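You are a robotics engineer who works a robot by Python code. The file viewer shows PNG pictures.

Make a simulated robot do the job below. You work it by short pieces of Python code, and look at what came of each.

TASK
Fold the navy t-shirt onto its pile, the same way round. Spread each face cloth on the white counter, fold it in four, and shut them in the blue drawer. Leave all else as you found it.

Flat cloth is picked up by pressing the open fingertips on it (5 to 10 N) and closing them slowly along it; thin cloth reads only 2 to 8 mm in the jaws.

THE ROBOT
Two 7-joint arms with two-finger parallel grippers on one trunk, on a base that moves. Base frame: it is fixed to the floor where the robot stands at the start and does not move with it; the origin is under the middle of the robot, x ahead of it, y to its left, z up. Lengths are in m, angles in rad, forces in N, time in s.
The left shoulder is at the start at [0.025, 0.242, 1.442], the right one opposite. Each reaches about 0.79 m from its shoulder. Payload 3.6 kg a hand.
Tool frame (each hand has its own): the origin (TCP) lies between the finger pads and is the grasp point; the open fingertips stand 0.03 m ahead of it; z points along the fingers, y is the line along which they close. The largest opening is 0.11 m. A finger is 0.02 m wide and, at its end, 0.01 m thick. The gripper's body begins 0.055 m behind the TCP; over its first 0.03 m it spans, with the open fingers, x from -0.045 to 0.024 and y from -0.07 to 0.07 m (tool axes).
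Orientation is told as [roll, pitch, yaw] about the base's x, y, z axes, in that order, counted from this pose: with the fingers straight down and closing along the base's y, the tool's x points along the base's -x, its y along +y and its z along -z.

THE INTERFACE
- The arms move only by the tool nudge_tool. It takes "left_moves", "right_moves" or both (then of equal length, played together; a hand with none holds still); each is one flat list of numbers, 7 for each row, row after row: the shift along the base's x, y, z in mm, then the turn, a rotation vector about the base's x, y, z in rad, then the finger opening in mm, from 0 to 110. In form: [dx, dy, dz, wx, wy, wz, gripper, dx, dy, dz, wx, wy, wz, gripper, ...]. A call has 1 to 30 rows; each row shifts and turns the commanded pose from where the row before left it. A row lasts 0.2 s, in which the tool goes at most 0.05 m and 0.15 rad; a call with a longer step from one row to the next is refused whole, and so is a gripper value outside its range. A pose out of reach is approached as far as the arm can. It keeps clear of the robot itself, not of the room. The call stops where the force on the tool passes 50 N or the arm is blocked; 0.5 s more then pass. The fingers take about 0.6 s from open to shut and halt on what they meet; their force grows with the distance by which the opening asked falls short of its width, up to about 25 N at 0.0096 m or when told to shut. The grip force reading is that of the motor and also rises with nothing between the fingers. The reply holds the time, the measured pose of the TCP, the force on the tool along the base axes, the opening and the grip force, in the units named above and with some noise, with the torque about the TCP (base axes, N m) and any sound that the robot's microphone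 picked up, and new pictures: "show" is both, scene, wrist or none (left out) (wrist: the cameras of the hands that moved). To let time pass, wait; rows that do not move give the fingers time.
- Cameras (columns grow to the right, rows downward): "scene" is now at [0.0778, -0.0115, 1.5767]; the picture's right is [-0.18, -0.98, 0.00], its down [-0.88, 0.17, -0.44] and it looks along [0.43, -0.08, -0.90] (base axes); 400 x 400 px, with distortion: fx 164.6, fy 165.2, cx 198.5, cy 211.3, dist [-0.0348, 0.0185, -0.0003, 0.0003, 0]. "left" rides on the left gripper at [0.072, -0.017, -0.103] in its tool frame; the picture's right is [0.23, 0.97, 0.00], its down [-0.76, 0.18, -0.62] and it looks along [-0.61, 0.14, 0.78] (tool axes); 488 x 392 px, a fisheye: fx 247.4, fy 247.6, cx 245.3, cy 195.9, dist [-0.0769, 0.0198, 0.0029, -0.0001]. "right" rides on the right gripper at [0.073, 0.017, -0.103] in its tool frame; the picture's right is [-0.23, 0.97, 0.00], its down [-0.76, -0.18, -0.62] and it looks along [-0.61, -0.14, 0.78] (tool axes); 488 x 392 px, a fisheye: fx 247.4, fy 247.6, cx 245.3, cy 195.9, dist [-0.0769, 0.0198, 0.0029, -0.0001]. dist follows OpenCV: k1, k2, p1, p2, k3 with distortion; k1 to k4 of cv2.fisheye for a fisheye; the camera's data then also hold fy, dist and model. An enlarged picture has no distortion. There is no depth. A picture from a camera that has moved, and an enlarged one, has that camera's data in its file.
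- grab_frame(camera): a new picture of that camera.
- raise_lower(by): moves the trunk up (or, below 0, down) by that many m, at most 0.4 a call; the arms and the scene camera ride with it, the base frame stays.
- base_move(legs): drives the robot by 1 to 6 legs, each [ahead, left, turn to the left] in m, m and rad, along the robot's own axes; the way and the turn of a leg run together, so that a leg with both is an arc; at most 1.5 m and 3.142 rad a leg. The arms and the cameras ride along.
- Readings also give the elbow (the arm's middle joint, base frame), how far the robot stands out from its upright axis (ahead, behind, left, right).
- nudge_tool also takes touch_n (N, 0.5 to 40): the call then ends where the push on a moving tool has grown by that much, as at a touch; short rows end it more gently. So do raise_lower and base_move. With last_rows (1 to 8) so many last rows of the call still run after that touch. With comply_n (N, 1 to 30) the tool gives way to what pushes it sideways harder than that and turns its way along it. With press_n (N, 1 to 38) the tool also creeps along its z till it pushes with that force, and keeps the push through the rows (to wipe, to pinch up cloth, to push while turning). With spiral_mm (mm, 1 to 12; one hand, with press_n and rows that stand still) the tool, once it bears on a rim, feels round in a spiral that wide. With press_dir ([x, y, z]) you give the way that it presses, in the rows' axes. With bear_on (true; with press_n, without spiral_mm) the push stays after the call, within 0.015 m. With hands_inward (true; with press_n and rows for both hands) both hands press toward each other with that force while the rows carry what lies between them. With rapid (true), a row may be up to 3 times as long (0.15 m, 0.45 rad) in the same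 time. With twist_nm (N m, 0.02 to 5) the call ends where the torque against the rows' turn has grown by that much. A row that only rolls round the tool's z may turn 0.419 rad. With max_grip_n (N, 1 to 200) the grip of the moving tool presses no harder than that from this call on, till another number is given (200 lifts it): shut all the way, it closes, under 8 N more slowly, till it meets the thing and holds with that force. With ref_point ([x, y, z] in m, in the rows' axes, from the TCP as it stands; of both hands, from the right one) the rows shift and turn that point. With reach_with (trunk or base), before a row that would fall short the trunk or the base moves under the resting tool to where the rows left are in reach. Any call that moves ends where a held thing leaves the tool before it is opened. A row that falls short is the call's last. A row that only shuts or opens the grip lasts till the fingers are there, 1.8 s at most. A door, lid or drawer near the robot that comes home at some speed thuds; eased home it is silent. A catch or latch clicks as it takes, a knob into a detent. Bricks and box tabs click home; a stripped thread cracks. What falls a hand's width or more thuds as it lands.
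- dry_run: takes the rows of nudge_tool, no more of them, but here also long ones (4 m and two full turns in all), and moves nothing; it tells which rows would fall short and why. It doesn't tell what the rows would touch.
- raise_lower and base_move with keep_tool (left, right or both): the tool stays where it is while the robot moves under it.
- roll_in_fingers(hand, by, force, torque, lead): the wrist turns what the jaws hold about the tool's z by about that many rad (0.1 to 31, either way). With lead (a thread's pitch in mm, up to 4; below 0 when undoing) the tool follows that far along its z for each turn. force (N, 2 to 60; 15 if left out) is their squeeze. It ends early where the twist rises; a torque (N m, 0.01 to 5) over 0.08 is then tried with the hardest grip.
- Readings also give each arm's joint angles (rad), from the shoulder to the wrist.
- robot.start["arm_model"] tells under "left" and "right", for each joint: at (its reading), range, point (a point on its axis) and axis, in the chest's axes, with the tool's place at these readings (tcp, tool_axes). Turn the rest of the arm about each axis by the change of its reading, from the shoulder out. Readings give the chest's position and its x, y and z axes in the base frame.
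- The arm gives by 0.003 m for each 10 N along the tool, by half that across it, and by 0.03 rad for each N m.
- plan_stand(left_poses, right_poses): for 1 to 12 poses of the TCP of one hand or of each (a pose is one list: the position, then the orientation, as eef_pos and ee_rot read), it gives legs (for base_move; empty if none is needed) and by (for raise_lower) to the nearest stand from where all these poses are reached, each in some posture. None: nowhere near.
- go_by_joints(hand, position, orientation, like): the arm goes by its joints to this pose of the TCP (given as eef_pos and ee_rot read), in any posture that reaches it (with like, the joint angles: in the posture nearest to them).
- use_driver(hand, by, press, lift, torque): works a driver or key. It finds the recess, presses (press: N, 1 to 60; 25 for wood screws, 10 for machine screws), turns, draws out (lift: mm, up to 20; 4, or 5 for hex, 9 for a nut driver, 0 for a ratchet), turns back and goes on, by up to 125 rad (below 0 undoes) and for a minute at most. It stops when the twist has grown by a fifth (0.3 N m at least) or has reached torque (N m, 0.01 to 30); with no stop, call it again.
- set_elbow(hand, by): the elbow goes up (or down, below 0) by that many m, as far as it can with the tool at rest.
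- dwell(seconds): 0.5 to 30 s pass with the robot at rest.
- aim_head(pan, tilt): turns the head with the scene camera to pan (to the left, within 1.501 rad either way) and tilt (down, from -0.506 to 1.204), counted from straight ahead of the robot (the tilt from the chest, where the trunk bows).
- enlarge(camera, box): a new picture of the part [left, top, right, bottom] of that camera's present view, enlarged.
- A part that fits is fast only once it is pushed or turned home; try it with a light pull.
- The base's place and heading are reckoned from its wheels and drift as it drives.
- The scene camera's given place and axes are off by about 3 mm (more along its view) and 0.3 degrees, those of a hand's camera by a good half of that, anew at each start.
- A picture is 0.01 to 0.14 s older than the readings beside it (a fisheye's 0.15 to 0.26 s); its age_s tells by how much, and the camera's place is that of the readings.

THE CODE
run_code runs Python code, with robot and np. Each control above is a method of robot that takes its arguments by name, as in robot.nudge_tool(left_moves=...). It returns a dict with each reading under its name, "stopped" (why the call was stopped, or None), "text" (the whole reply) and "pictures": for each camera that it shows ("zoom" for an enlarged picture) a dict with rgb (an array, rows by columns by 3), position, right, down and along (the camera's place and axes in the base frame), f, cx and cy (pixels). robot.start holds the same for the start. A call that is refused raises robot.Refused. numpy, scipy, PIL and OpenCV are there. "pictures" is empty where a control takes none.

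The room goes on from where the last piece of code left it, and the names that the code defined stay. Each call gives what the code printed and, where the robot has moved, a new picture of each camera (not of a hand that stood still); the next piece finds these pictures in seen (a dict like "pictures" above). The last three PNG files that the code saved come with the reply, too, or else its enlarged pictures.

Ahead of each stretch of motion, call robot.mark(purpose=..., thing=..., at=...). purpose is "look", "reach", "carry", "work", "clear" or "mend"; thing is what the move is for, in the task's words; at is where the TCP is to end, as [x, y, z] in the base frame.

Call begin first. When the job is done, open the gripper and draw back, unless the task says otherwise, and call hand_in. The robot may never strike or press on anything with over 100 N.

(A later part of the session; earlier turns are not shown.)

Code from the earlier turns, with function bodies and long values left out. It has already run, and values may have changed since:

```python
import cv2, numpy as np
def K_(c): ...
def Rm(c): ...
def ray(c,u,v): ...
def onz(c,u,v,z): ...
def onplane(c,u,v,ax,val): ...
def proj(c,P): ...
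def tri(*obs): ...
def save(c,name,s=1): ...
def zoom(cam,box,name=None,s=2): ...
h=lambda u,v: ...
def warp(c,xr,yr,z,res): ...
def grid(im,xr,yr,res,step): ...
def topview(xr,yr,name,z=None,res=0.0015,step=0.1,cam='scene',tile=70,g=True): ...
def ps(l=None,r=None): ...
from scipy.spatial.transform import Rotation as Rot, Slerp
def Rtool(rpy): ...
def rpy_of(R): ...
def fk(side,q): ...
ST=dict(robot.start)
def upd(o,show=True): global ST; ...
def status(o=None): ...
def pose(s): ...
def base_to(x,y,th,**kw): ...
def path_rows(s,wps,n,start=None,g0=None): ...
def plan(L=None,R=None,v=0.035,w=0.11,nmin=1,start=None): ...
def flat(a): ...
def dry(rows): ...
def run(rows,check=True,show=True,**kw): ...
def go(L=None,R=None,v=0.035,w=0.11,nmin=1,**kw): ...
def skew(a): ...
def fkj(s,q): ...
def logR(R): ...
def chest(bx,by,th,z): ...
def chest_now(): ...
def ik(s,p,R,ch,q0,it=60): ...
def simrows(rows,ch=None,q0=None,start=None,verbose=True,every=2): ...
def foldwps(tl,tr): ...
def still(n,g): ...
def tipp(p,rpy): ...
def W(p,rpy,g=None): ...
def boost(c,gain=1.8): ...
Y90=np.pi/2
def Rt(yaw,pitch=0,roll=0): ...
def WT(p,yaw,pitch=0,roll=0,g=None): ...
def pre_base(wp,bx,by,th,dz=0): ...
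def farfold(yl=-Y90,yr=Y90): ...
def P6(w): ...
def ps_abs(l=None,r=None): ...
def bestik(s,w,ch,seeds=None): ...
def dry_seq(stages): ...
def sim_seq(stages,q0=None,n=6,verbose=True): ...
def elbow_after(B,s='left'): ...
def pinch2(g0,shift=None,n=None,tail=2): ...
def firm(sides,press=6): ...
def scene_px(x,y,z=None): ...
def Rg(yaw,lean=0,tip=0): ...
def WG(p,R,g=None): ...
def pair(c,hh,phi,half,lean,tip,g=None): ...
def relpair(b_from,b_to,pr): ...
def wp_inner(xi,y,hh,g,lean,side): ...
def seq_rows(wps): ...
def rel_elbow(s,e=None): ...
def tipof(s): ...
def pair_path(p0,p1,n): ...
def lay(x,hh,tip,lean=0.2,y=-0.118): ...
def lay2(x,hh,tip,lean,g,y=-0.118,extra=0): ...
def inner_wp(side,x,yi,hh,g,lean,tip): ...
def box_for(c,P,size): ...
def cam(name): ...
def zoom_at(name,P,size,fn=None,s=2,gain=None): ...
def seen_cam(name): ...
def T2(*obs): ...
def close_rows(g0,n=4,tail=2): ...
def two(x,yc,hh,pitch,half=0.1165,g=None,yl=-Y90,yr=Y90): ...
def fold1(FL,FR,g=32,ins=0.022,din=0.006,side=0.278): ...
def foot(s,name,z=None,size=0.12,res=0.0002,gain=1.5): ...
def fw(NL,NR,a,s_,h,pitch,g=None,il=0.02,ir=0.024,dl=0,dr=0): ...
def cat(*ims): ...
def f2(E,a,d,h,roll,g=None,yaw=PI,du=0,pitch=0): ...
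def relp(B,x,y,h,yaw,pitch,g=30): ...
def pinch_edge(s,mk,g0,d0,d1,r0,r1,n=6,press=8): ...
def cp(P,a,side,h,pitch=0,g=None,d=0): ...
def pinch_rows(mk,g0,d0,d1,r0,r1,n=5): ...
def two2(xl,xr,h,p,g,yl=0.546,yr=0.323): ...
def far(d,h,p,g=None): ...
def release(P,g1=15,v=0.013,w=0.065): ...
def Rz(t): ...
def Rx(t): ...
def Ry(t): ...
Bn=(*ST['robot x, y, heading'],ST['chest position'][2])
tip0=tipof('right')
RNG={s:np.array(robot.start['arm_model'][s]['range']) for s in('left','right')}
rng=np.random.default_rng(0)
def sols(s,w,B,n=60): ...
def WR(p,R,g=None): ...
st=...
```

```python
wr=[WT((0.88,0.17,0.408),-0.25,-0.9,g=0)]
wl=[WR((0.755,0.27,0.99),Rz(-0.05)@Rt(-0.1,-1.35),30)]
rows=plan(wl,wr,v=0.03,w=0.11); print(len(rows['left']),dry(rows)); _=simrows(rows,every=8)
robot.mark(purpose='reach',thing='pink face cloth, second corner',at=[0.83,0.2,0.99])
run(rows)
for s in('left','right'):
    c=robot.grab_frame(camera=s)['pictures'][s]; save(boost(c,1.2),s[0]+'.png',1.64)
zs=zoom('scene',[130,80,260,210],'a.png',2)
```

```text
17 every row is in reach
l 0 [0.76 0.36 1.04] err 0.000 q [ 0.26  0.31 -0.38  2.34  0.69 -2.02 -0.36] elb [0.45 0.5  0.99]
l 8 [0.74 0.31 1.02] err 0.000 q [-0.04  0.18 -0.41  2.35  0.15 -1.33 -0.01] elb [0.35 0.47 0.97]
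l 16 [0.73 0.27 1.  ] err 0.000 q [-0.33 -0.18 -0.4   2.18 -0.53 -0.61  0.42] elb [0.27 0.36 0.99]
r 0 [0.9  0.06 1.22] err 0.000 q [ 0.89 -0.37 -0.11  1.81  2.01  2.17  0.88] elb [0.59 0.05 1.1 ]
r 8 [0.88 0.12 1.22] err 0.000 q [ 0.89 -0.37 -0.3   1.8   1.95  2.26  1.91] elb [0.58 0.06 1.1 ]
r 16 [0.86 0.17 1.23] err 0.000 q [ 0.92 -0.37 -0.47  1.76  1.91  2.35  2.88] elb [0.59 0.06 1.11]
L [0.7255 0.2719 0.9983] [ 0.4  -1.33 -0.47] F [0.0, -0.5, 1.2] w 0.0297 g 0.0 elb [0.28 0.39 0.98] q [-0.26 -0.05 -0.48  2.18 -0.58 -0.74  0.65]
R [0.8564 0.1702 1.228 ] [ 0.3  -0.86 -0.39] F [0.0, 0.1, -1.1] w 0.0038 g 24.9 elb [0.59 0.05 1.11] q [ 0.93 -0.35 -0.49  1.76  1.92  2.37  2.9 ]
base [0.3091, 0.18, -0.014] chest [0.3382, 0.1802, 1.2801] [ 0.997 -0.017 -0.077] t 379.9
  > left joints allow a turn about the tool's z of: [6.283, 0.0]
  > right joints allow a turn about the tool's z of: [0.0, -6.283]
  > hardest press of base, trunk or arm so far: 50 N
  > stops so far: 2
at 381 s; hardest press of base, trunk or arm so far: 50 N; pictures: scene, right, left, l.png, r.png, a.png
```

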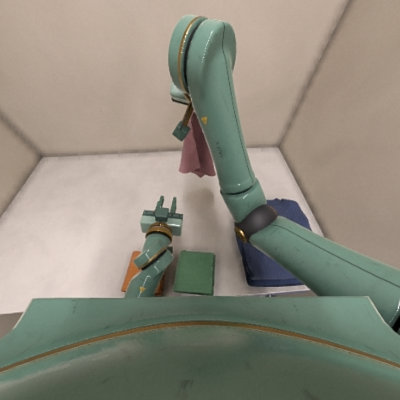

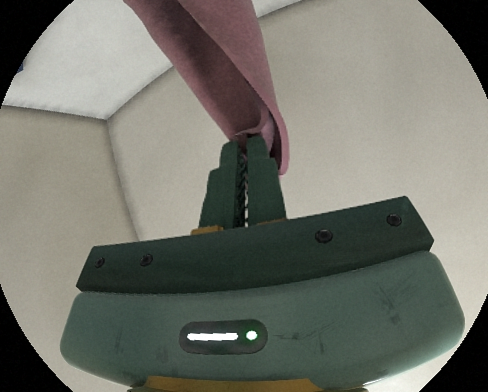

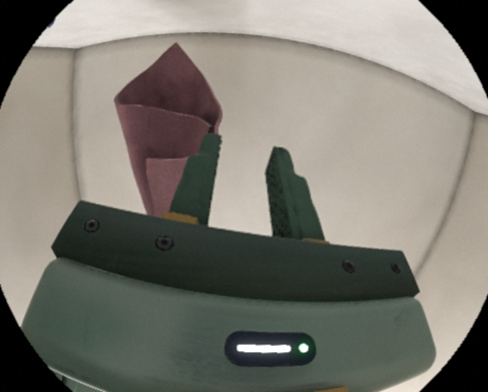

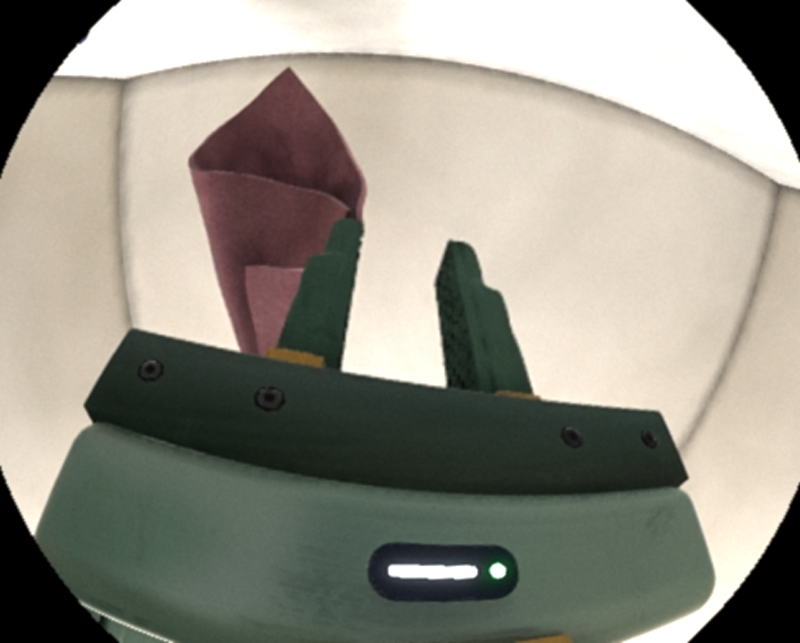

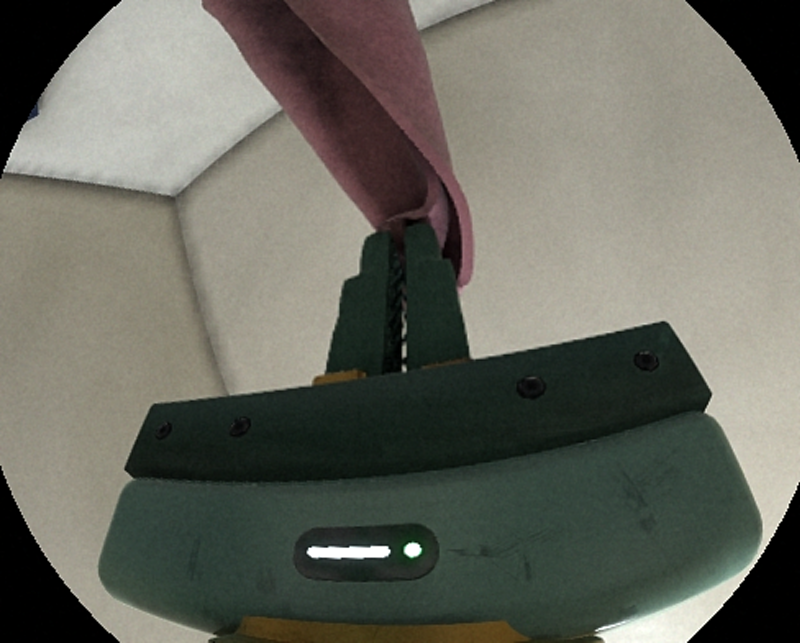

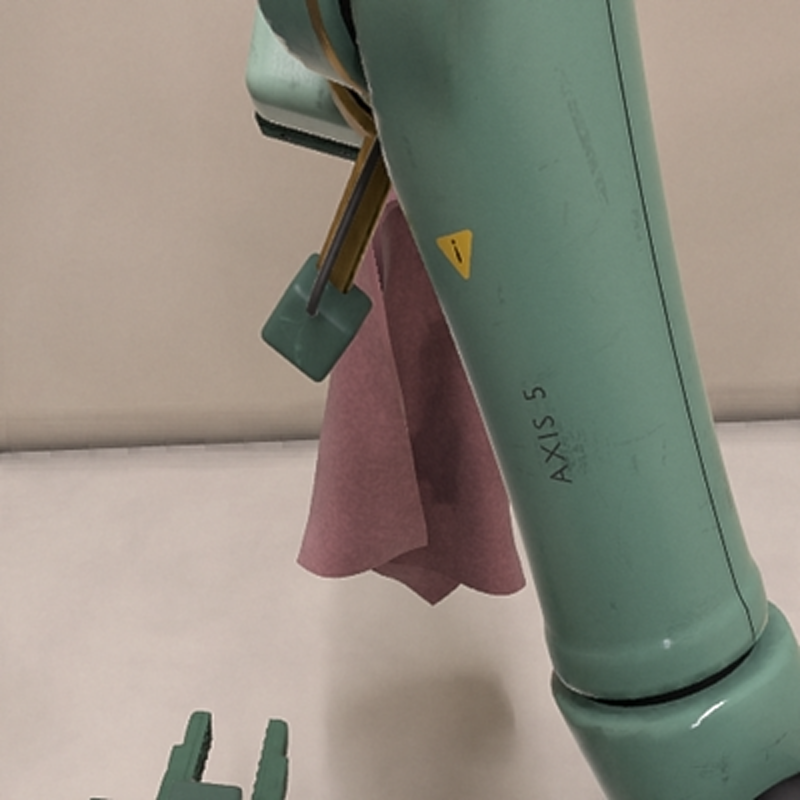

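```python
zl=zoom('left',[105,30,275,200]); save(boost(zl,1.5),'l.png',1.64)
cl=robot.grab_frame(camera='left')['pictures']['left']
print('CA',T2((zs,427,545,2),(cl,246,265,1.64)))
print('bottom',T2((zs,433,604,2),(cl,289,68,1.64)))
print('right lobe',T2((zs,525,585,2),(cl,190,165,1.64)))
print('left lobe',T2((zs,297,562,2),(cl,366,195,1.64)))
def match(c1,pts1,s1,c2,poly,s2):
    for uv in pts1:
        best=min([(T2((c1,*uv,s1),(c2,u_,v_,s2))[1][0],tuple(T2((c1,*uv,s1),(c2,u_,v_,s2))[0])) for p0,p1 in zip(poly[:-1],poly[1:]) for u_,v_ in np.linspace(p0,p1,12)])
        print(uv,best[0],np.array(best[1]))
print('hem C'); match(zs,[(410,551),(390,560),(370,569)],2,cl,[(246,265),(304,268),(330,255),(360,220)],1.64)
print('hem A'); match(zs,[(422,500),(413,450),(404,400)],2,cl,[(246,265),(250,310),(257,355)],1.64)
print('B bottom hem'); match(zs,[(500,595),(470,587),(440,575)],2,cl,[(190,165),(230,172),(290,183),(330,195),(352,210)],1.64)
```

```text
CA (array([0.8451, 0.1691, 1.035 ]), [0.001, 0.001])
bottom (array([0.9404, 0.1594, 0.8886]), [0.002, 0.002])
right lobe (array([0.877 , 0.1058, 0.9709]), [0.0002, 0.0002])
left lobe (array([0.8807, 0.2444, 0.9886]), [0.0023, 0.0023])
hem C
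(410, 551) 0.0007 [0.8419 0.1783 1.0335]
(390, 560) 0.0002 [0.8367 0.1885 1.0315]
(370, 569) 0.0003 [0.8324 0.2001 1.0294]
hem A
(422, 500) 0.0001 [0.8483 0.1708 1.063 ]
(413, 450) 0.0001 [0.8458 0.1753 1.0966]
(404, 400) 0.0047 [0.8599 0.1751 1.1132]
B bottom hem
(500, 595) 0.0005 [0.8675 0.1218 0.9719]
(470, 587) 0.0002 [0.8715 0.1409 0.9756]
(440, 575) 0.0001 [0.878  0.1591 0.9795]
at 383 s; hardest press of base, trunk or arm so far: 50 N; pictures: l.png
```

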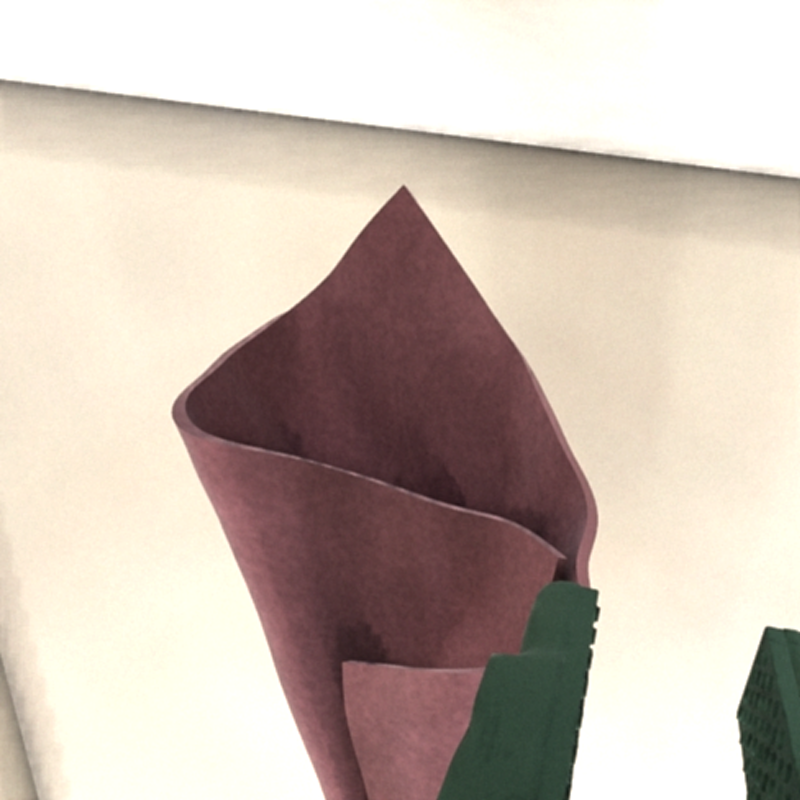

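```python
def nrm(a): a=np.array(a,float); return a/np.linalg.norm(a)
def Rfx(f,xdir):
    z=nrm(f); x=nrm(np.array(xdir,float)-z*np.dot(xdir,z)); return np.c_[x,np.cross(z,x),z]
CA=np.array([0.8451,0.1691,1.035]); eC=nrm([-0.38,0.92,0]); nO=np.array([-0.92,-0.38,0])
def seqL(sg,up,el=1.0,dy=0.0):
    G=CA+0.018*eC+[0,dy,0.02+up]
    f=np.array([np.cos(el)*0.98,np.cos(el)*0.2*0,np.sin(el)])
    R0=Rfx(f,sg*eC)
    T=tipof('right')+[0,dy,up]
    L=[WR(G-0.06*R0[:,2],R0,36),WR(G,R0,36)]
    # peel
    L.append(WR(G+[-0.02,0.05,0.0],Rfx([0.6,-0.15,0.75],sg*np.array([0.6,0.7,-0.4])),0))
    L.append(WR(G+[0.0,0.10,0.015],Rfx([0.55,-0.5,0.6],sg*np.array([0.55,-0.3,-0.75])),0))
    L.append(WR(G+[0.03,0.14,0.03],Rfx([0.55,-0.8,0.1],sg*np.array([-0.1,-0.2,-1])),0))
    return L,T
for sg in(1,-1):
  for up in(0.10,0.14):
    L,T=seqL(sg,up)
    wr=WR(T,pose('right')[1],0)
    st=[(Bn,w,wr) for w in L]
    print(sg,up,dry_seq(st)[:400].replace('\n',' '))
  _=sim_seq([(b,l_,None) for b,l_,r_ in st],n=12)
_=sim_seq([(Bn,None,wr)])
```

```text
1 0.1 left hand would fall short: row 5 (row 5: joint 7 at its end (1 is at the shoulder); short by 0.05 m and 0.593 rad; another posture of the arm reaches the last pose; with reach_with the robot looks for a place from which the rows are in reach)
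1 0.14 left hand would fall short: row 5 (row 5: joint 7 at its end (1 is at the shoulder); short by 0.038 m and 0.454 rad; another posture of the arm reaches the last pose; with reach_with the robot looks for a place from which the rows are in reach)
l 0 err 0.000 q [ 0.35 -0.12 -0.65  1.28 -2.32 -1.35  0.86] elb [0.46 0.36 0.99] rel elb [ 0.15  0.19 -0.28] rel wr [ 0.38  0.01 -0.29]
l 1 err 0.000 q [ 0.44 -0.14 -0.62  1.33 -2.31 -1.19  0.77] elb [0.49 0.36 1.  ] rel elb [ 0.17  0.18 -0.27] rel wr [ 0.4   0.01 -0.24]
l 2 err 0.000 q [ 0.38  0.22 -0.75  1.72 -2.04 -0.93  1.64] elb [0.47 0.47 0.99] rel elb [ 0.15  0.29 -0.28] rel wr [ 0.36  0.09 -0.23]
l 3 err 0.000 q [ 0.63  0.72 -0.91  1.85 -1.92 -0.73  2.96] elb [0.51 0.61 1.07] rel elb [ 0.18  0.43 -0.19] rel wr [ 0.39  0.23 -0.18]
l 4 err 0.027 q [ 0.68  0.85 -0.5   1.88 -1.23  0.49  2.32] elb [0.51 0.64 1.11] rel elb [ 0.17  0.47 -0.15] rel wr [ 0.41  0.33 -0.05]
-1 0.1 left hand would fall short: row 1, 2, 3, 4, 5 (row 1: joint 7 at its end (1 is at the shoulder); short by 0.051 m and 0.663 rad; another posture of the arm reaches the last pose; with reach_with the robot looks for a place from which the rows are in reach)
-1 0.14 left hand would fall short: row 1, 2, 3, 4, 5 (row 1: joint 7 at its end (1 is at the shoulder); short by 0.056 m and 0.593 rad; another posture of the arm reaches the last pose; with reach_with the robot looks for a place from which the rows are in reach)
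l 0 err 0.000 q [ 0.22 -0.37 -0.28  1.28 -0.45  1.28  0.45] elb [0.43 0.3  1.  ] rel elb [ 0.11  0.12 -0.27] rel wr [ 0.38  0.01 -0.29]
l 1 err 0.000 q [ 0.32 -0.37 -0.29  1.33 -0.33  1.11  0.47] elb [0.45 0.3  1.01] rel elb [ 0.14  0.12 -0.26] rel wr [ 0.4   0.01 -0.24]
l 2 err 0.000 q [ 0.24  0.02 -0.5   1.71  0.21  0.75  1.51] elb [0.44 0.41 0.97] rel elb [ 0.12  0.23 -0.3 ] rel wr [ 0.36  0.09 -0.23]
l 3 err 0.000 q [ 0.55  0.67 -0.8   1.85  0.74  0.66  2.68] elb [0.5  0.6  1.06] rel elb [ 0.17  0.42 -0.21] rel wr [ 0.39  0.23 -0.18]
l 4 err 0.035 q [ 2.16  0.9  -2.54  2.    1.53  0.88  2.97] elb [0.55 0.65 1.36] rel elb [0.2  0.48 0.09] rel wr [ 0.38  0.31 -0.06]
r 0 err 0.000 q [ 1.38 -0.37 -0.38  1.54  1.73  2.8   2.57] elb [0.64 0.06 1.23] rel elb [ 0.31 -0.12 -0.03] rel wr [ 0.35 -0.    0.23]
at 383 s; hardest press of base, trunk or arm so far: 50 N; pictures: scene
```

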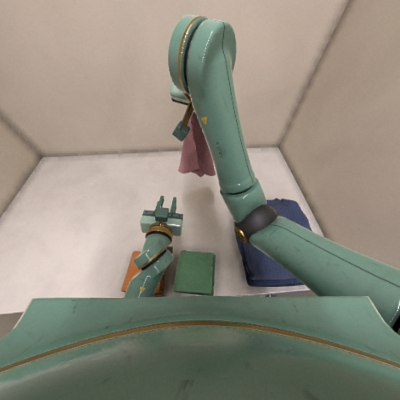

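```python
up=0.12
G=CA+0.018*eC+[0,0,0.02+up]; T=tipof('right')+[0,0,up]
Bz=(0.19,0.60,0.0,1.26)
def stages(sg):
    R0=Rfx([0.54,0,0.84],sg*eC); S=[]
    if sg<0:
        S+=[(Bn,WR((0.76,0.25,1.03),Rfx([0.9,0,0.3],[0,1,0]),36)),(Bn,WR((0.78,0.22,1.08),Rfx([0.7,0,0.7],[-0.7,0,0.7]),36))]
    S+=[(Bn,WR(G-0.06*R0[:,2],R0,36)),(Bn,WR(G,R0,36)),
        (Bn,WR(G+[-0.02,0.05,0.0],Rfx([0.6,-0.3,0.75],sg*np.array([0.6,0.7,-0.2])),0)),
        (Bn,WR(G+[0.0,0.10,0.0],Rfx([0.5,-0.7,0.5],sg*np.array([0.8,0.3,-0.4])),0)),
        (Bn,WR((0.88,0.33,1.14),Rfx([0.35,-0.93,0.0],sg*np.array([0.6,0.2,-0.75])),0)),
        (Bz,WR((0.79,0.72,1.06),Rfx([0.35,-0.9,-0.2],sg*np.array([0.6,0.3,-0.75])),0)),
        (Bz,WR((0.66,0.72,0.94),Rfx([0.3,-0.8,-0.45],sg*np.array([0.8,0.3,-0.4])),0)),
        (Bz,WR((0.53,0.72,0.82),Rfx([0.25,-0.62,-0.75],sg*np.array([1,0.0,0.0])),0))]
    return [(b,w,None) for b,w in S]
for sg in(1,-1):
    print('sg',sg); _=sim_seq(stages(sg),n=14)
    print(dry_seq(stages(sg))[:500])
```

```text
sg 1
l 0 err 0.000 q [ 0.34 -0.14 -0.64  1.21 -2.32 -1.41  0.92] elb [0.46 0.36 0.99] rel elb [ 0.14  0.18 -0.28] rel wr [ 0.38  0.01 -0.31]
l 1 err 0.000 q [ 0.43 -0.14 -0.62  1.27 -2.32 -1.25  0.82] elb [0.49 0.36 1.  ] rel elb [ 0.17  0.18 -0.27] rel wr [ 0.4   0.01 -0.26]
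l 2 err 0.000 q [ 0.4   0.33 -0.78  1.71 -2.12 -0.89  1.63] elb [0.48 0.5  1.  ] rel elb [ 0.16  0.32 -0.27] rel wr [ 0.37  0.13 -0.24]
l 3 err 0.000 q [ 0.74  0.83 -1.05  1.77 -2.17 -0.73  2.49] elb [0.52 0.63 1.11] rel elb [ 0.18  0.46 -0.16] rel wr [ 0.4   0.27 -0.18]
l 4 err 0.043 q [ 1.96  0.82 -2.54  1.71 -1.64 -0.95  2.97] elb [0.58 0.63 1.33] rel elb [0.24 0.46 0.06] rel wr [ 0.43  0.34 -0.11]
l 5 err 0.043 q [ 1.9   0.64 -2.54  1.56 -1.69 -0.8   2.97] elb [0.5  1.01 1.3 ] rel elb [0.27 0.41 0.06] rel wr [ 0.47  0.3  -0.12]
l 6 err 0.031 q [ 1.76  0.8  -2.48  1.81 -2.04 -0.42  2.38] elb [0.47 1.05 1.26] rel elb [0.25 0.45 0.02] rel wr [ 0.39  0.3  -0.18]
l 7 err 0.000 q [ 1.08  0.98 -1.92  2.05 -2.74  0.41  1.58] elb [0.4  1.09 1.14] rel elb [ 0.19  0.49 -0.1 ] rel wr [ 0.28  0.26 -0.25]
left hand would fall short: row 5, 6, 7 (row 5: joint 3, 7 at its end (1 is at the shoulder); short by 0.02 m and 0.192 rad; another posture of the arm reaches the last pose; with reach_with the robot looks for a place from which the rows are in reach)
sg -1
l 0 err 0.000 q [-0.07  0.13 -0.7   1.85 -1.73 -0.87  0.47] elb [0.33 0.44 0.97] rel elb [ 0.02  0.26 -0.31] rel wr [ 0.24  0.07 -0.3 ]
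l 1 err 0.000 q [ 0.14 -0.01 -0.67  1.46 -2.23 -1.21 -0.49] elb [0.4  0.4  0.97] rel elb [ 0.09  0.22 -0.31] rel wr [ 0.31  0.04 -0.33]
l 2 err 0.000 q [ 0.24 -0.31 -0.36  1.21 -2.73 -1.35 -2.02] elb [0.43 0.31 0.99] rel elb [ 0.12  0.14 -0.28] rel wr [ 0.38  0.01 -0.31]
l 3 err 0.000 q [ 0.33 -0.33 -0.34  1.27 -2.77 -1.17 -2.09] elb [0.46 0.31 1.  ] rel elb [ 0.14  0.13 -0.27] rel wr [ 0.4   0.01 -0.26]
l 4 err 0.000 q [ 0.28  0.18 -0.57  1.7  -2.52 -0.75 -1.29] elb [0.45 0.46 0.98] rel elb [ 0.13  0.28 -0.29] rel wr [ 0.37  0.13 -0.24]
l 5 err 0.000 q [ 0.61  0.77 -0.86  1.77 -2.42 -0.64 -0.51] elb [0.5  0.62 1.08] rel elb [ 0.17  0.44 -0.19] rel wr [ 0.4   0.27 -0.18]
l 6 err 0.000 q [ 1.35  0.97 -1.57  1.51 -2.76 -0.8   0.66] elb [0.55 0.66 1.22] rel elb [ 0.21  0.48 -0.04] rel wr [ 0.47  0.36 -0.1 ]
l 7 err 0.000 q [ 1.49  0.8  -1.8   1.37 -2.83 -0.7   0.66] elb [0.47 1.05 1.21] rel elb [ 0.26  0.45 -0.03] rel wr [ 0.5   0.32 -0.11]
l 8 err 0.000 q [ 1.52  0.94 -2.12  1.81 -2.83 -0.27 -0.18] elb [0.44 1.08 1.21] rel elb [ 0.22  0.48 -0.03] rel wr [ 0.39  0.3  -0.18]
l 9 err 0.000 q [ 1.16  0.96 -2.02  2.05 -2.83  0.38 -1.42] elb [0.41 1.08 1.15] rel elb [ 0.2   0.48 -0.09] rel wr [ 0.28  0.26 -0.25]
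every row is in reach
at 383 s; hardest press of base, trunk or arm so far: 50 N; pictures: scene
```

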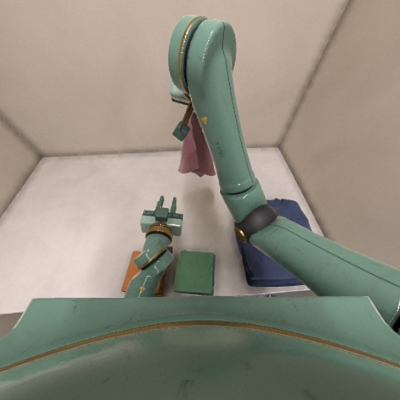

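```python
def seq(up,dx,dy,f):
    sh=np.array([dx,dy,up]); G=CA+0.017*eC+[0,0,0.022]+sh; T=tipof('right')+sh
    R0=Rfx(f,eC); wr=WR(T,pose('right')[1],0)
    yc=0.25; hf=0.112
    S=[(WR(G-0.055*R0[:,2],R0,44),wr),(WR(G,R0,44),wr),
       (WR(G+[-0.015,0.06,0.02],Rfx([0.85,0.1,0.5],[0,1,-0.2]),0),WR(T+[0,-0.01,-0.02],Rt(0.2,-0.9),0)),
       (WR(G+[0.02,0.13,0.03],Rfx([0.92,-0.25,-0.2],[0.1,0.85,-0.5]),0),WR(T+[0.02,-0.04,-0.07],Rt(0.9,-0.9),0)),
       (WR((0.93,yc+hf,1.14),Rfx([0.45,-0.72,-0.52],[0.4,0.67,-0.6]),0),WR((0.93,yc-hf,1.14),Rt(Y90,-0.8),0)),
       (WR((0.96,yc+hf,1.065),Rfx([0.45,-0.72,-0.52],[0.4,0.67,-0.6]),0),WR((0.96,yc-hf,1.065),Rt(Y90,-0.8),0)),
       (WT((0.70,yc+hf,0.016),0,0)[0:1]+(None,None),None)]
    S[-1]=(WG((0.70,yc+hf,0.016),Rz(-0.85)@Rt(-Y90,-0.62),0),WT((0.70,yc-hf,0.016),Y90,-0.6,g=0))
    return [(Bn,l_,r_) for l_,r_ in S]
for up,dx,dy,f in((0.08,0,0.0,(0.45,0.4,0.8)),(0.08,0,0.04,(0.45,0.4,0.8)),(0.08,0.0,0.02,(0.55,0.25,0.8)),(0.1,0.02,0.04,(0.42,0.47,0.78))):
    st=seq(up,dx,dy,f); print(up,dx,dy,f,dry_seq(st)[:500].replace('\n',' '))
_=sim_seq(seq(0.08,0,0.04,(0.45,0.4,0.8)),n=12)
```

```text
0.08 0 0.0 (0.45, 0.4, 0.8) left hand would fall short: row 1, 2 (row 1: the arm would meet the robot's body; short by 0.016 m and 0.209 rad; another posture of the arm reaches the last pose; with reach_with the robot looks for a place from which the rows are in reach)
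0.08 0 0.04 (0.45, 0.4, 0.8) every row is in reach
0.08 0.0 0.02 (0.55, 0.25, 0.8) every row is in reach
0.1 0.02 0.04 (0.42, 0.47, 0.78) left hand would fall short: row 1 (row 1: the arm would meet the robot's body; short by 0.004 m and 0.052 rad; another posture of the arm reaches the last pose; with reach_with the robot looks for a place from which the rows are in reach)
l 0 err 0.000 q [ 0.61 -0.37 -0.67  0.58 -1.6  -2.24  1.37] elb [0.52 0.29 1.04] rel elb [ 0.2   0.11 -0.22] rel wr [ 0.41 -0.06 -0.33]
l 1 err 0.000 q [ 0.62 -0.25 -0.76  0.85 -1.62 -2.01  1.11] elb [0.53 0.32 1.03] rel elb [ 0.21  0.15 -0.23] rel wr [ 0.43 -0.04 -0.29]
l 2 err 0.000 q [ 0.38  0.31 -0.89  1.92 -1.25 -1.22  0.55] elb [0.47 0.49 0.99] rel elb [ 0.15  0.32 -0.28] rel wr [ 0.31  0.09 -0.21]
l 3 err 0.000 q [ 0.54  0.7  -0.5   2.3   0.51 -1.24  0.03] elb [0.5  0.61 1.07] rel elb [ 0.17  0.43 -0.2 ] rel wr [ 0.32  0.24 -0.04]
l 4 err 0.000 q [ 1.08  0.78 -0.74  1.48  1.99 -1.21 -1.05] elb [0.57 0.62 1.17] rel elb [ 0.24  0.45 -0.09] rel wr [0.49 0.35 0.01]
l 5 err 0.000 q [ 1.01  0.65 -0.72  1.26  1.97 -1.16 -1.29] elb [0.58 0.59 1.14] rel elb [ 0.25  0.42 -0.12] rel wr [ 0.53  0.35 -0.06]
l 6 err 0.000 q [ 0.28  0.93 -0.89  1.96  0.94 -0.85 -1.32] elb [0.42 0.66 1.08] rel elb [ 0.09  0.48 -0.19] rel wr [ 0.3   0.28 -0.26]
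r 0 err 0.000 q [ 1.25 -0.37 -0.54  1.54  1.93  2.57  2.9 ] elb [0.63 0.06 1.19] rel elb [ 0.3  -0.11 -0.07] rel wr [0.36 0.04 0.18]
r 1 err 0.000 q [ 1.25 -0.37 -0.54  1.54  1.93  2.57  2.9 ] elb [0.63 0.06 1.19] rel elb [ 0.3  -0.11 -0.07] rel wr [0.36 0.04 0.18]
r 2 err 0.000 q [ 1.24 -0.26 -0.63  1.6   2.06  2.57  2.55] elb [0.64 0.03 1.18] rel elb [ 0.31 -0.14 -0.07] rel wr [0.36 0.03 0.16]
r 3 err 0.000 q [ 1.17 -0.09 -0.72  1.66  2.33  2.37  2.09] elb [ 0.64 -0.02  1.16] rel elb [ 0.31 -0.19 -0.1 ] rel wr [ 0.38 -0.    0.11]
r 4 err 0.000 q [ 1.11  0.05 -0.78  1.58  2.63  2.1   1.63] elb [ 0.63 -0.06  1.14] rel elb [ 0.31 -0.24 -0.12] rel wr [ 0.43 -0.04  0.05]
r 5 err 0.000 q [ 0.97 -0.01 -0.72  1.41  2.65  1.78  1.72] elb [ 0.61 -0.04  1.1 ] rel elb [ 0.29 -0.22 -0.16] rel wr [ 0.47 -0.04 -0.02]
r 6 err 0.000 q [ 0.25  0.22 -1.01  1.84  2.37  1.72  2.07] elb [ 0.42 -0.11  0.98] rel elb [ 0.11 -0.28 -0.3 ] rel wr [ 0.26 -0.04 -0.26]
at 383 s; hardest press of base, trunk or arm so far: 50 N; pictures: scene
```

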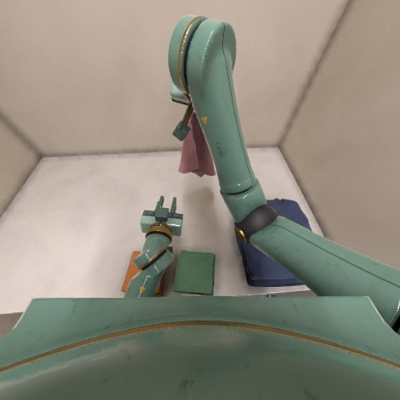

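```python
fG=nrm((0.5,0.33,0.8)); st=seq(0.09,0,0.04,fG); print(dry_seq(st)[:300])
sh=np.array([0,0.04,0.09]); G=CA+0.017*eC+[0,0,0.022]+sh; R0=Rfx(fG,eC)
wl=WR(G-0.065*fG,R0,44)
rows=plan([wl],[st[0][2]],v=0.025,w=0.11); print(len(rows['left']),dry(rows))
robot.mark(purpose='reach',thing='pink face cloth, second corner',at=[float(x) for x in G-0.03*fG])
run(rows)
zs=zoom('scene',[130,60,260,190],'a.png',2)
cl=robot.grab_frame(camera='left')['pictures']['left']; save(boost(cl,1.2),'l.png',1.64)
```

```text
every row is in reach
18 every row is in reach
L [0.7918 0.193  1.0716] [ 2.5  -0.09 -1.11] F [0.2, -0.8, 0.9] w 0.0446 g 0.1 elb [0.52 0.33 1.02] q [ 0.56 -0.21 -0.94  0.85 -1.48 -2.12  1.13]
R [0.8567 0.2106 1.3182] [ 0.3  -0.86 -0.39] F [0.0, -0.1, -0.9] w 0.0038 g 24.9 elb [0.63 0.06 1.2 ] q [ 1.28 -0.39 -0.52  1.53  1.91  2.6   2.87]
base [0.3091, 0.18, -0.014] chest [0.3381, 0.1799, 1.2799] [ 0.997 -0.017 -0.077] t 387.6
  > left joints allow a turn about the tool's z of: [4.189, -1.745]
  > right joints allow a turn about the tool's z of: [0.175, -6.283]
  > hardest press of base, trunk or arm so far: 50 N
  > stops so far: 2
at 388 s; hardest press of base, trunk or arm so far: 50 N; pictures: scene, right, left, a.png, l.png
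```

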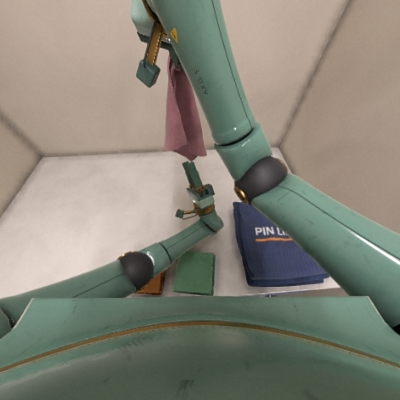

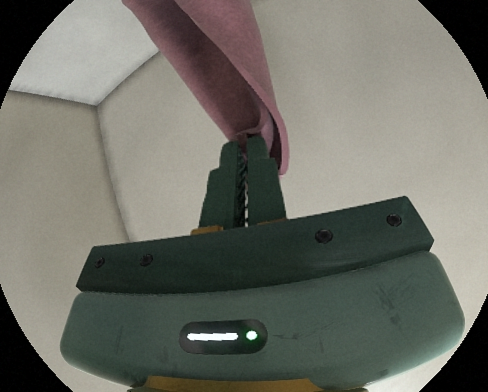

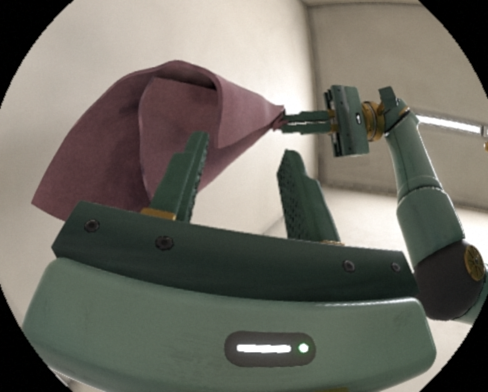

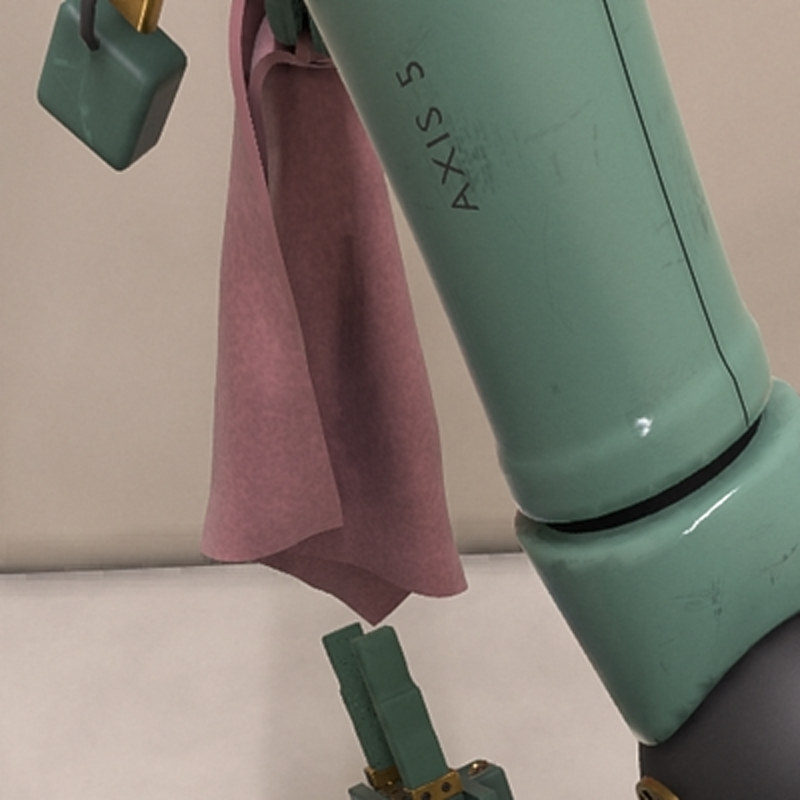

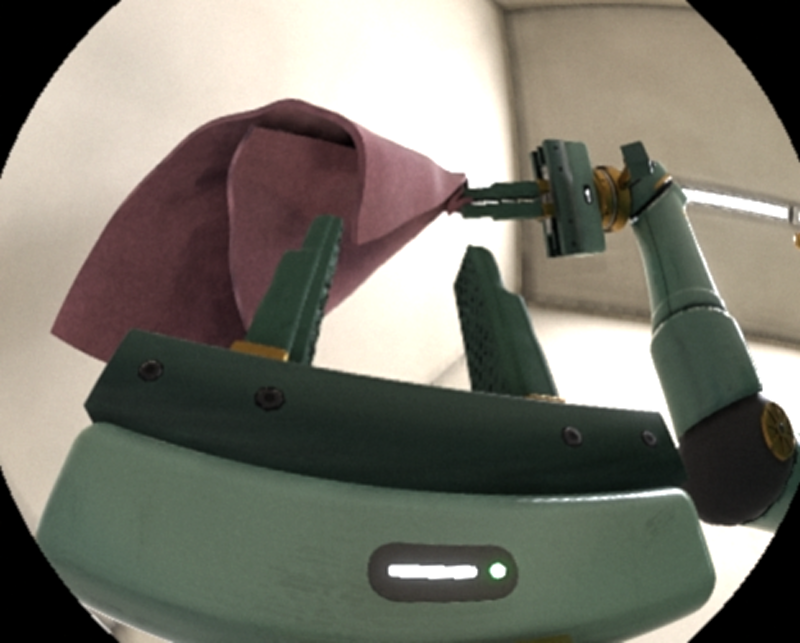

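```python
X,e=T2((zs,343,525,2),(cl,357,244,1.64)); print('CA',X,e)
def intool(s,X): p,R=pose(s); return np.round(R.T@(np.array(X)-(p+0.03*R[:,2])),4)
print(intool('left',X))
match(zs,[(320,533),(295,542),(270,554)],2,cl,[(357,244),(361,200),(361,160),(358,135),(345,118)],1.64)
match(zs,[(335,480),(323,430),(311,380)],2,cl,[(357,244),(400,227),(440,205)],1.64)
print('CB',T2((zs,262,560,2),(cl,252,125,1.64)))
print(np.round(pose('left')[1],2),G)
```

```text
CA [0.8502 0.2065 1.1202] [0.0025, 0.0025]
[-0.0185 -0.0188  0.0425]
(320, 533) 0.0002 [0.8457 0.2199 1.1195]
(295, 542) 0.0002 [0.8417 0.2323 1.1176]
(270, 554) 0.0 [0.8374 0.2443 1.1143]
(335, 480) 0.0002 [0.8403 0.2102 1.1507]
(323, 430) 0.0002 [0.8403 0.214  1.1744]
(311, 380) 0.0005 [0.8436 0.2168 1.1942]
CB (array([0.874 , 0.2623, 1.0816]), [0.0074, 0.0074])
[[-0.44 -0.74  0.5 ]
 [ 0.89 -0.31  0.33]
 [-0.09  0.59  0.8 ]] [0.8386 0.2248 1.147 ]
at 388 s; hardest press of base, trunk or arm so far: 50 N; pictures: none, as the robot has not moved
```

```python
p,R=pose('left')
w1=(p+R@[-0.003,-0.012,0.022],R,44); w2=(p+R@[-0.004,-0.012,0.068],R,44)
go([w1,w2],None,v=0.014)
zs=zoom('scene',[140,90,240,190],'a.png',2)
cl=robot.grab_frame(camera='left')['pictures']['left']; save(boost(cl,1.3),'l.png',1.64)
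```

```text
L [0.836  0.2163 1.1191] [ 2.5  -0.1  -1.11] F [0.3, -0.9, 1.1] w 0.0446 g 0.1 elb [0.55 0.36 1.03] q [ 0.67 -0.12 -0.95  0.96 -1.46 -1.95  0.99]
R [0.8564 0.2107 1.3184] [ 0.3  -0.86 -0.39] F [-0.1, -0.2, -0.8] w 0.0038 g 25.3 elb [0.63 0.06 1.2 ] q [ 1.28 -0.39 -0.52  1.53  1.91  2.6   2.87]
base [0.3091, 0.18, -0.014] chest [0.3381, 0.18, 1.2799] [ 0.997 -0.017 -0.077] t 391.4
  > left joints allow a turn about the tool's z of: [4.014, -1.92]
  > hardest press of base, trunk or arm so far: 50 N
  > stops so far: 2
at 391 s; hardest press of base, trunk or arm so far: 50 N; pictures: scene, left, a.png, l.png
```

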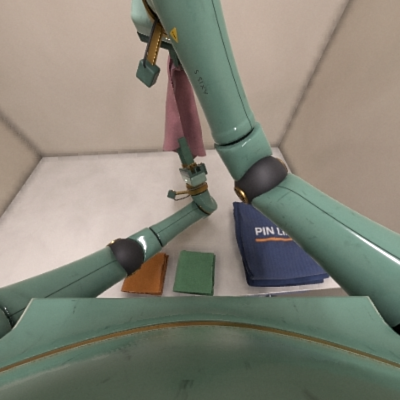

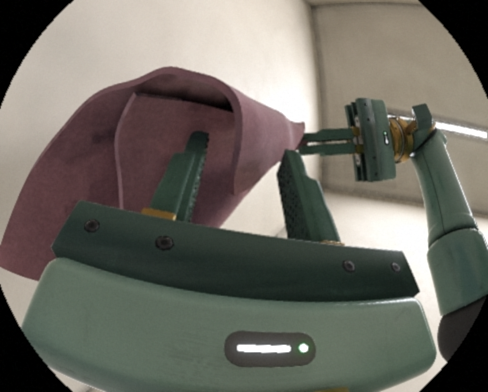

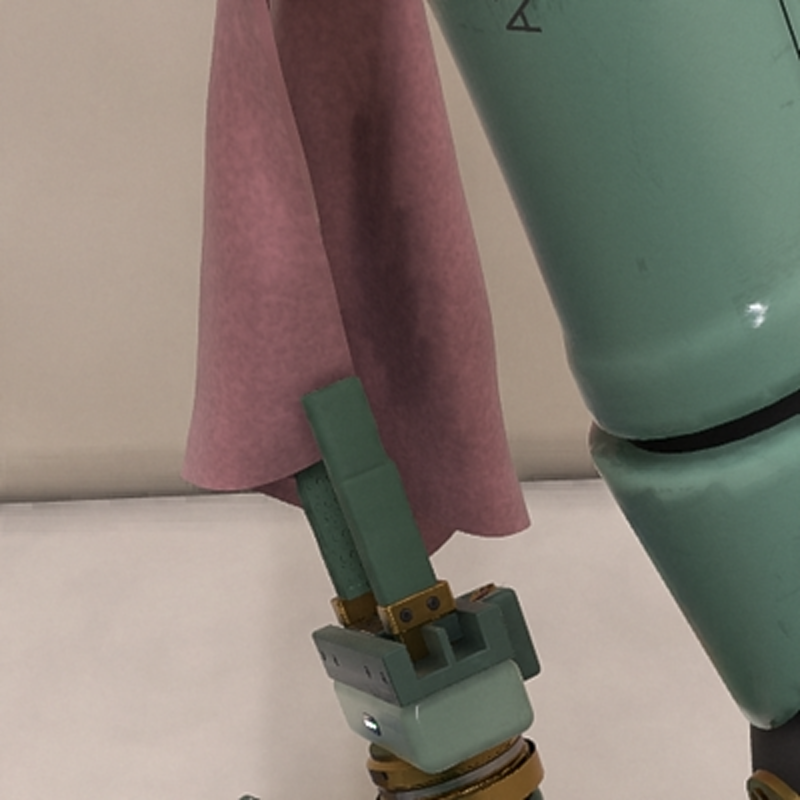

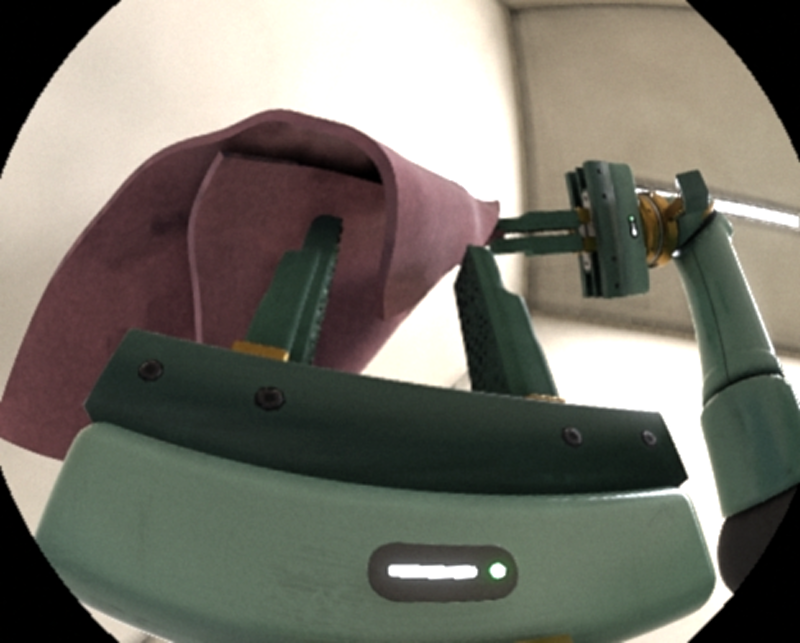

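```python
a_=close_rows(44,4); p,R=pose('left'); a_[:3,:3]=R@[0.3,1.0,0.7]
run({'left':a_},check=False,show=False); firm(['left'],press=0); status()
zs=zoom('scene',[140,90,240,190],'a.png',2)
cl=robot.grab_frame(camera='left')['pictures']['left']; save(boost(cl,1.3),'l.png',1.64)
print(tipof('left'),tipof('right'),np.linalg.norm(tipof('left')-tipof('right')))
```

```text
L [0.8345 0.2173 1.1215] [ 2.5  -0.09 -1.11] F [0.4, -1.3, 1.1] w 0.003 g 23.5 elb [0.54 0.36 1.03] q [ 0.66 -0.11 -0.96  0.99 -1.46 -1.94  0.96]
R [0.8565 0.2108 1.3183] [ 0.3  -0.86 -0.39] F [0.0, 0.0, -1.0] w 0.0038 g 25.2 elb [0.63 0.06 1.2 ] q [ 1.28 -0.39 -0.52  1.53  1.91  2.6   2.87]
base [0.3091, 0.18, -0.014] chest [0.3381, 0.1801, 1.2799] [ 0.997 -0.017 -0.077] t 398.8
  > left joints allow a turn about the tool's z of: [4.014, -1.92]
  > hardest press of base, trunk or arm so far: 50 N
  > stops so far: 2
L [0.8345 0.2173 1.1215] [ 2.5  -0.09 -1.11] F [0.4, -1.3, 1.1] w 0.003 g 23.5 elb [0.54 0.36 1.03] q [ 0.66 -0.11 -0.96  0.99 -1.46 -1.94  0.96]
R [0.8565 0.2108 1.3183] [ 0.3  -0.86 -0.39] F [0.0, 0.0, -1.0] w 0.0038 g 25.2 elb [0.63 0.06 1.2 ] q [ 1.28 -0.39 -0.52  1.53  1.91  2.6   2.87]
base [0.3091, 0.18, -0.014] chest [0.3381, 0.1801, 1.2799] [ 0.997 -0.017 -0.077] t 398.8
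[0.8495 0.2272 1.1455] [0.88   0.2108 1.2996] 0.15799110581856265
at 399 s; hardest press of base, trunk or arm so far: 50 N; pictures: scene, left, a.png, l.png
```

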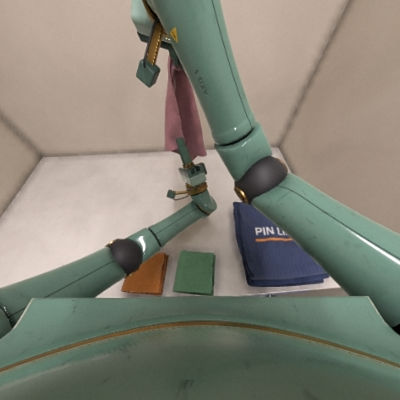

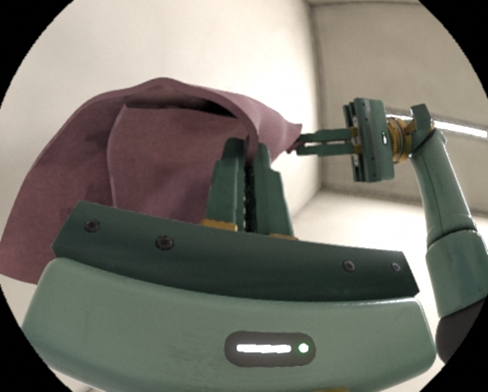

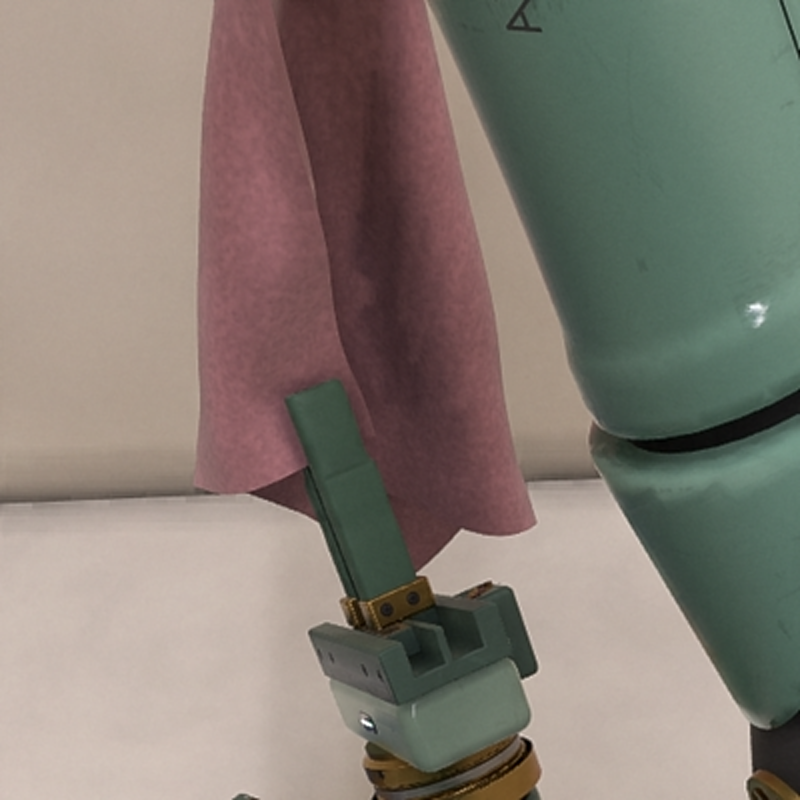

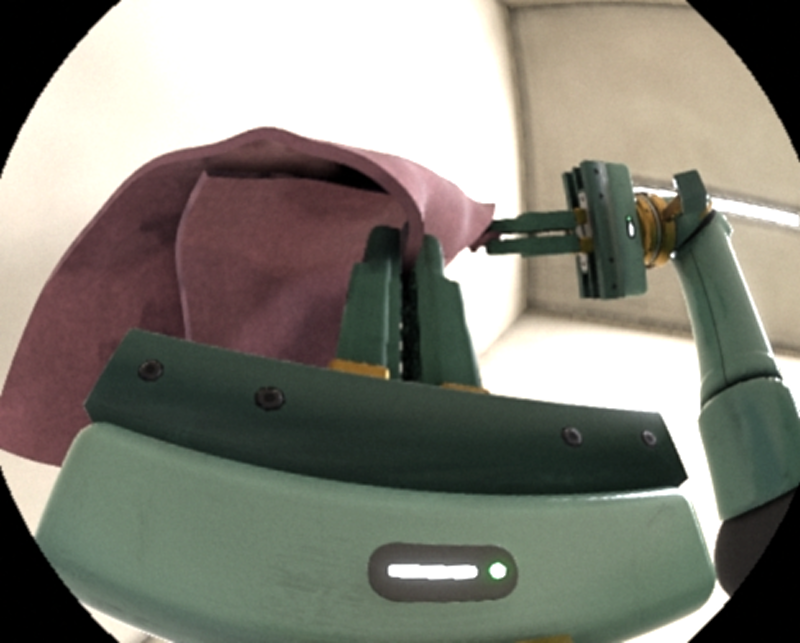

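```python
L=[WR((0.835,0.28,1.16),Rfx([0.85,0.15,0.5],[0,1,-0.2]),0),WR((0.87,0.335,1.17),Rfx([0.92,-0.25,-0.2],[0.1,0.85,-0.5]),0),WR((0.93,0.357,1.135),Rfx([0.45,-0.72,-0.52],[0.4,0.67,-0.6]),0)]
R_=[WR((0.88,0.20,1.28),Rt(0.15,-0.9),0),WR((0.90,0.175,1.23),Rt(0.9,-0.88),0),WR((0.93,0.153,1.135),Rt(Y90,-0.8),0)]
rows=plan(L,R_,v=0.03,w=0.12); print(len(rows['left']),dry(rows))
robot.mark(purpose='work',thing='pink face cloth, open out',at=[0.92,0.378,1.15])
run(rows)
zs=zoom('scene',[100,80,260,240],'a.png',2)
for s in('left','right'):
    c=robot.grab_frame(camera=s)['pictures'][s]; save(boost(c,1.2),s[0]+'.png',1.64)
```

```text
20 every row is in reach
L [0.9169 0.3789 1.1512] [ 0.86 -0.65 -2.1 ] F [0.0, -0.8, 0.6] w 0.003 g 23.4 elb [0.57 0.63 1.18] q [ 1.12  0.82 -0.84  1.51  2.   -1.11 -1.07]
R [0.9079 0.1531 1.1558] [-0.79 -0.    1.57] F [-0.3, 0.1, -0.5] w 0.0038 g 24.7 elb [ 0.62 -0.03  1.12] q [ 1.05 -0.05 -0.7   1.55  2.5   2.11  1.55]
base [0.3091, 0.18, -0.014] chest [0.338, 0.1802, 1.2797] [ 0.997 -0.017 -0.077] t 403.5
  > left joints allow a turn about the tool's z of: [2.094, -4.712]
  > right joints allow a turn about the tool's z of: [1.571, -4.887]
  > hardest press of base, trunk or arm so far: 50 N
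  > stops so far: 2
at 404 s; hardest press of base, trunk or arm so far: 50 N; pictures: scene, right, left, a.png, l.png, r.png
```

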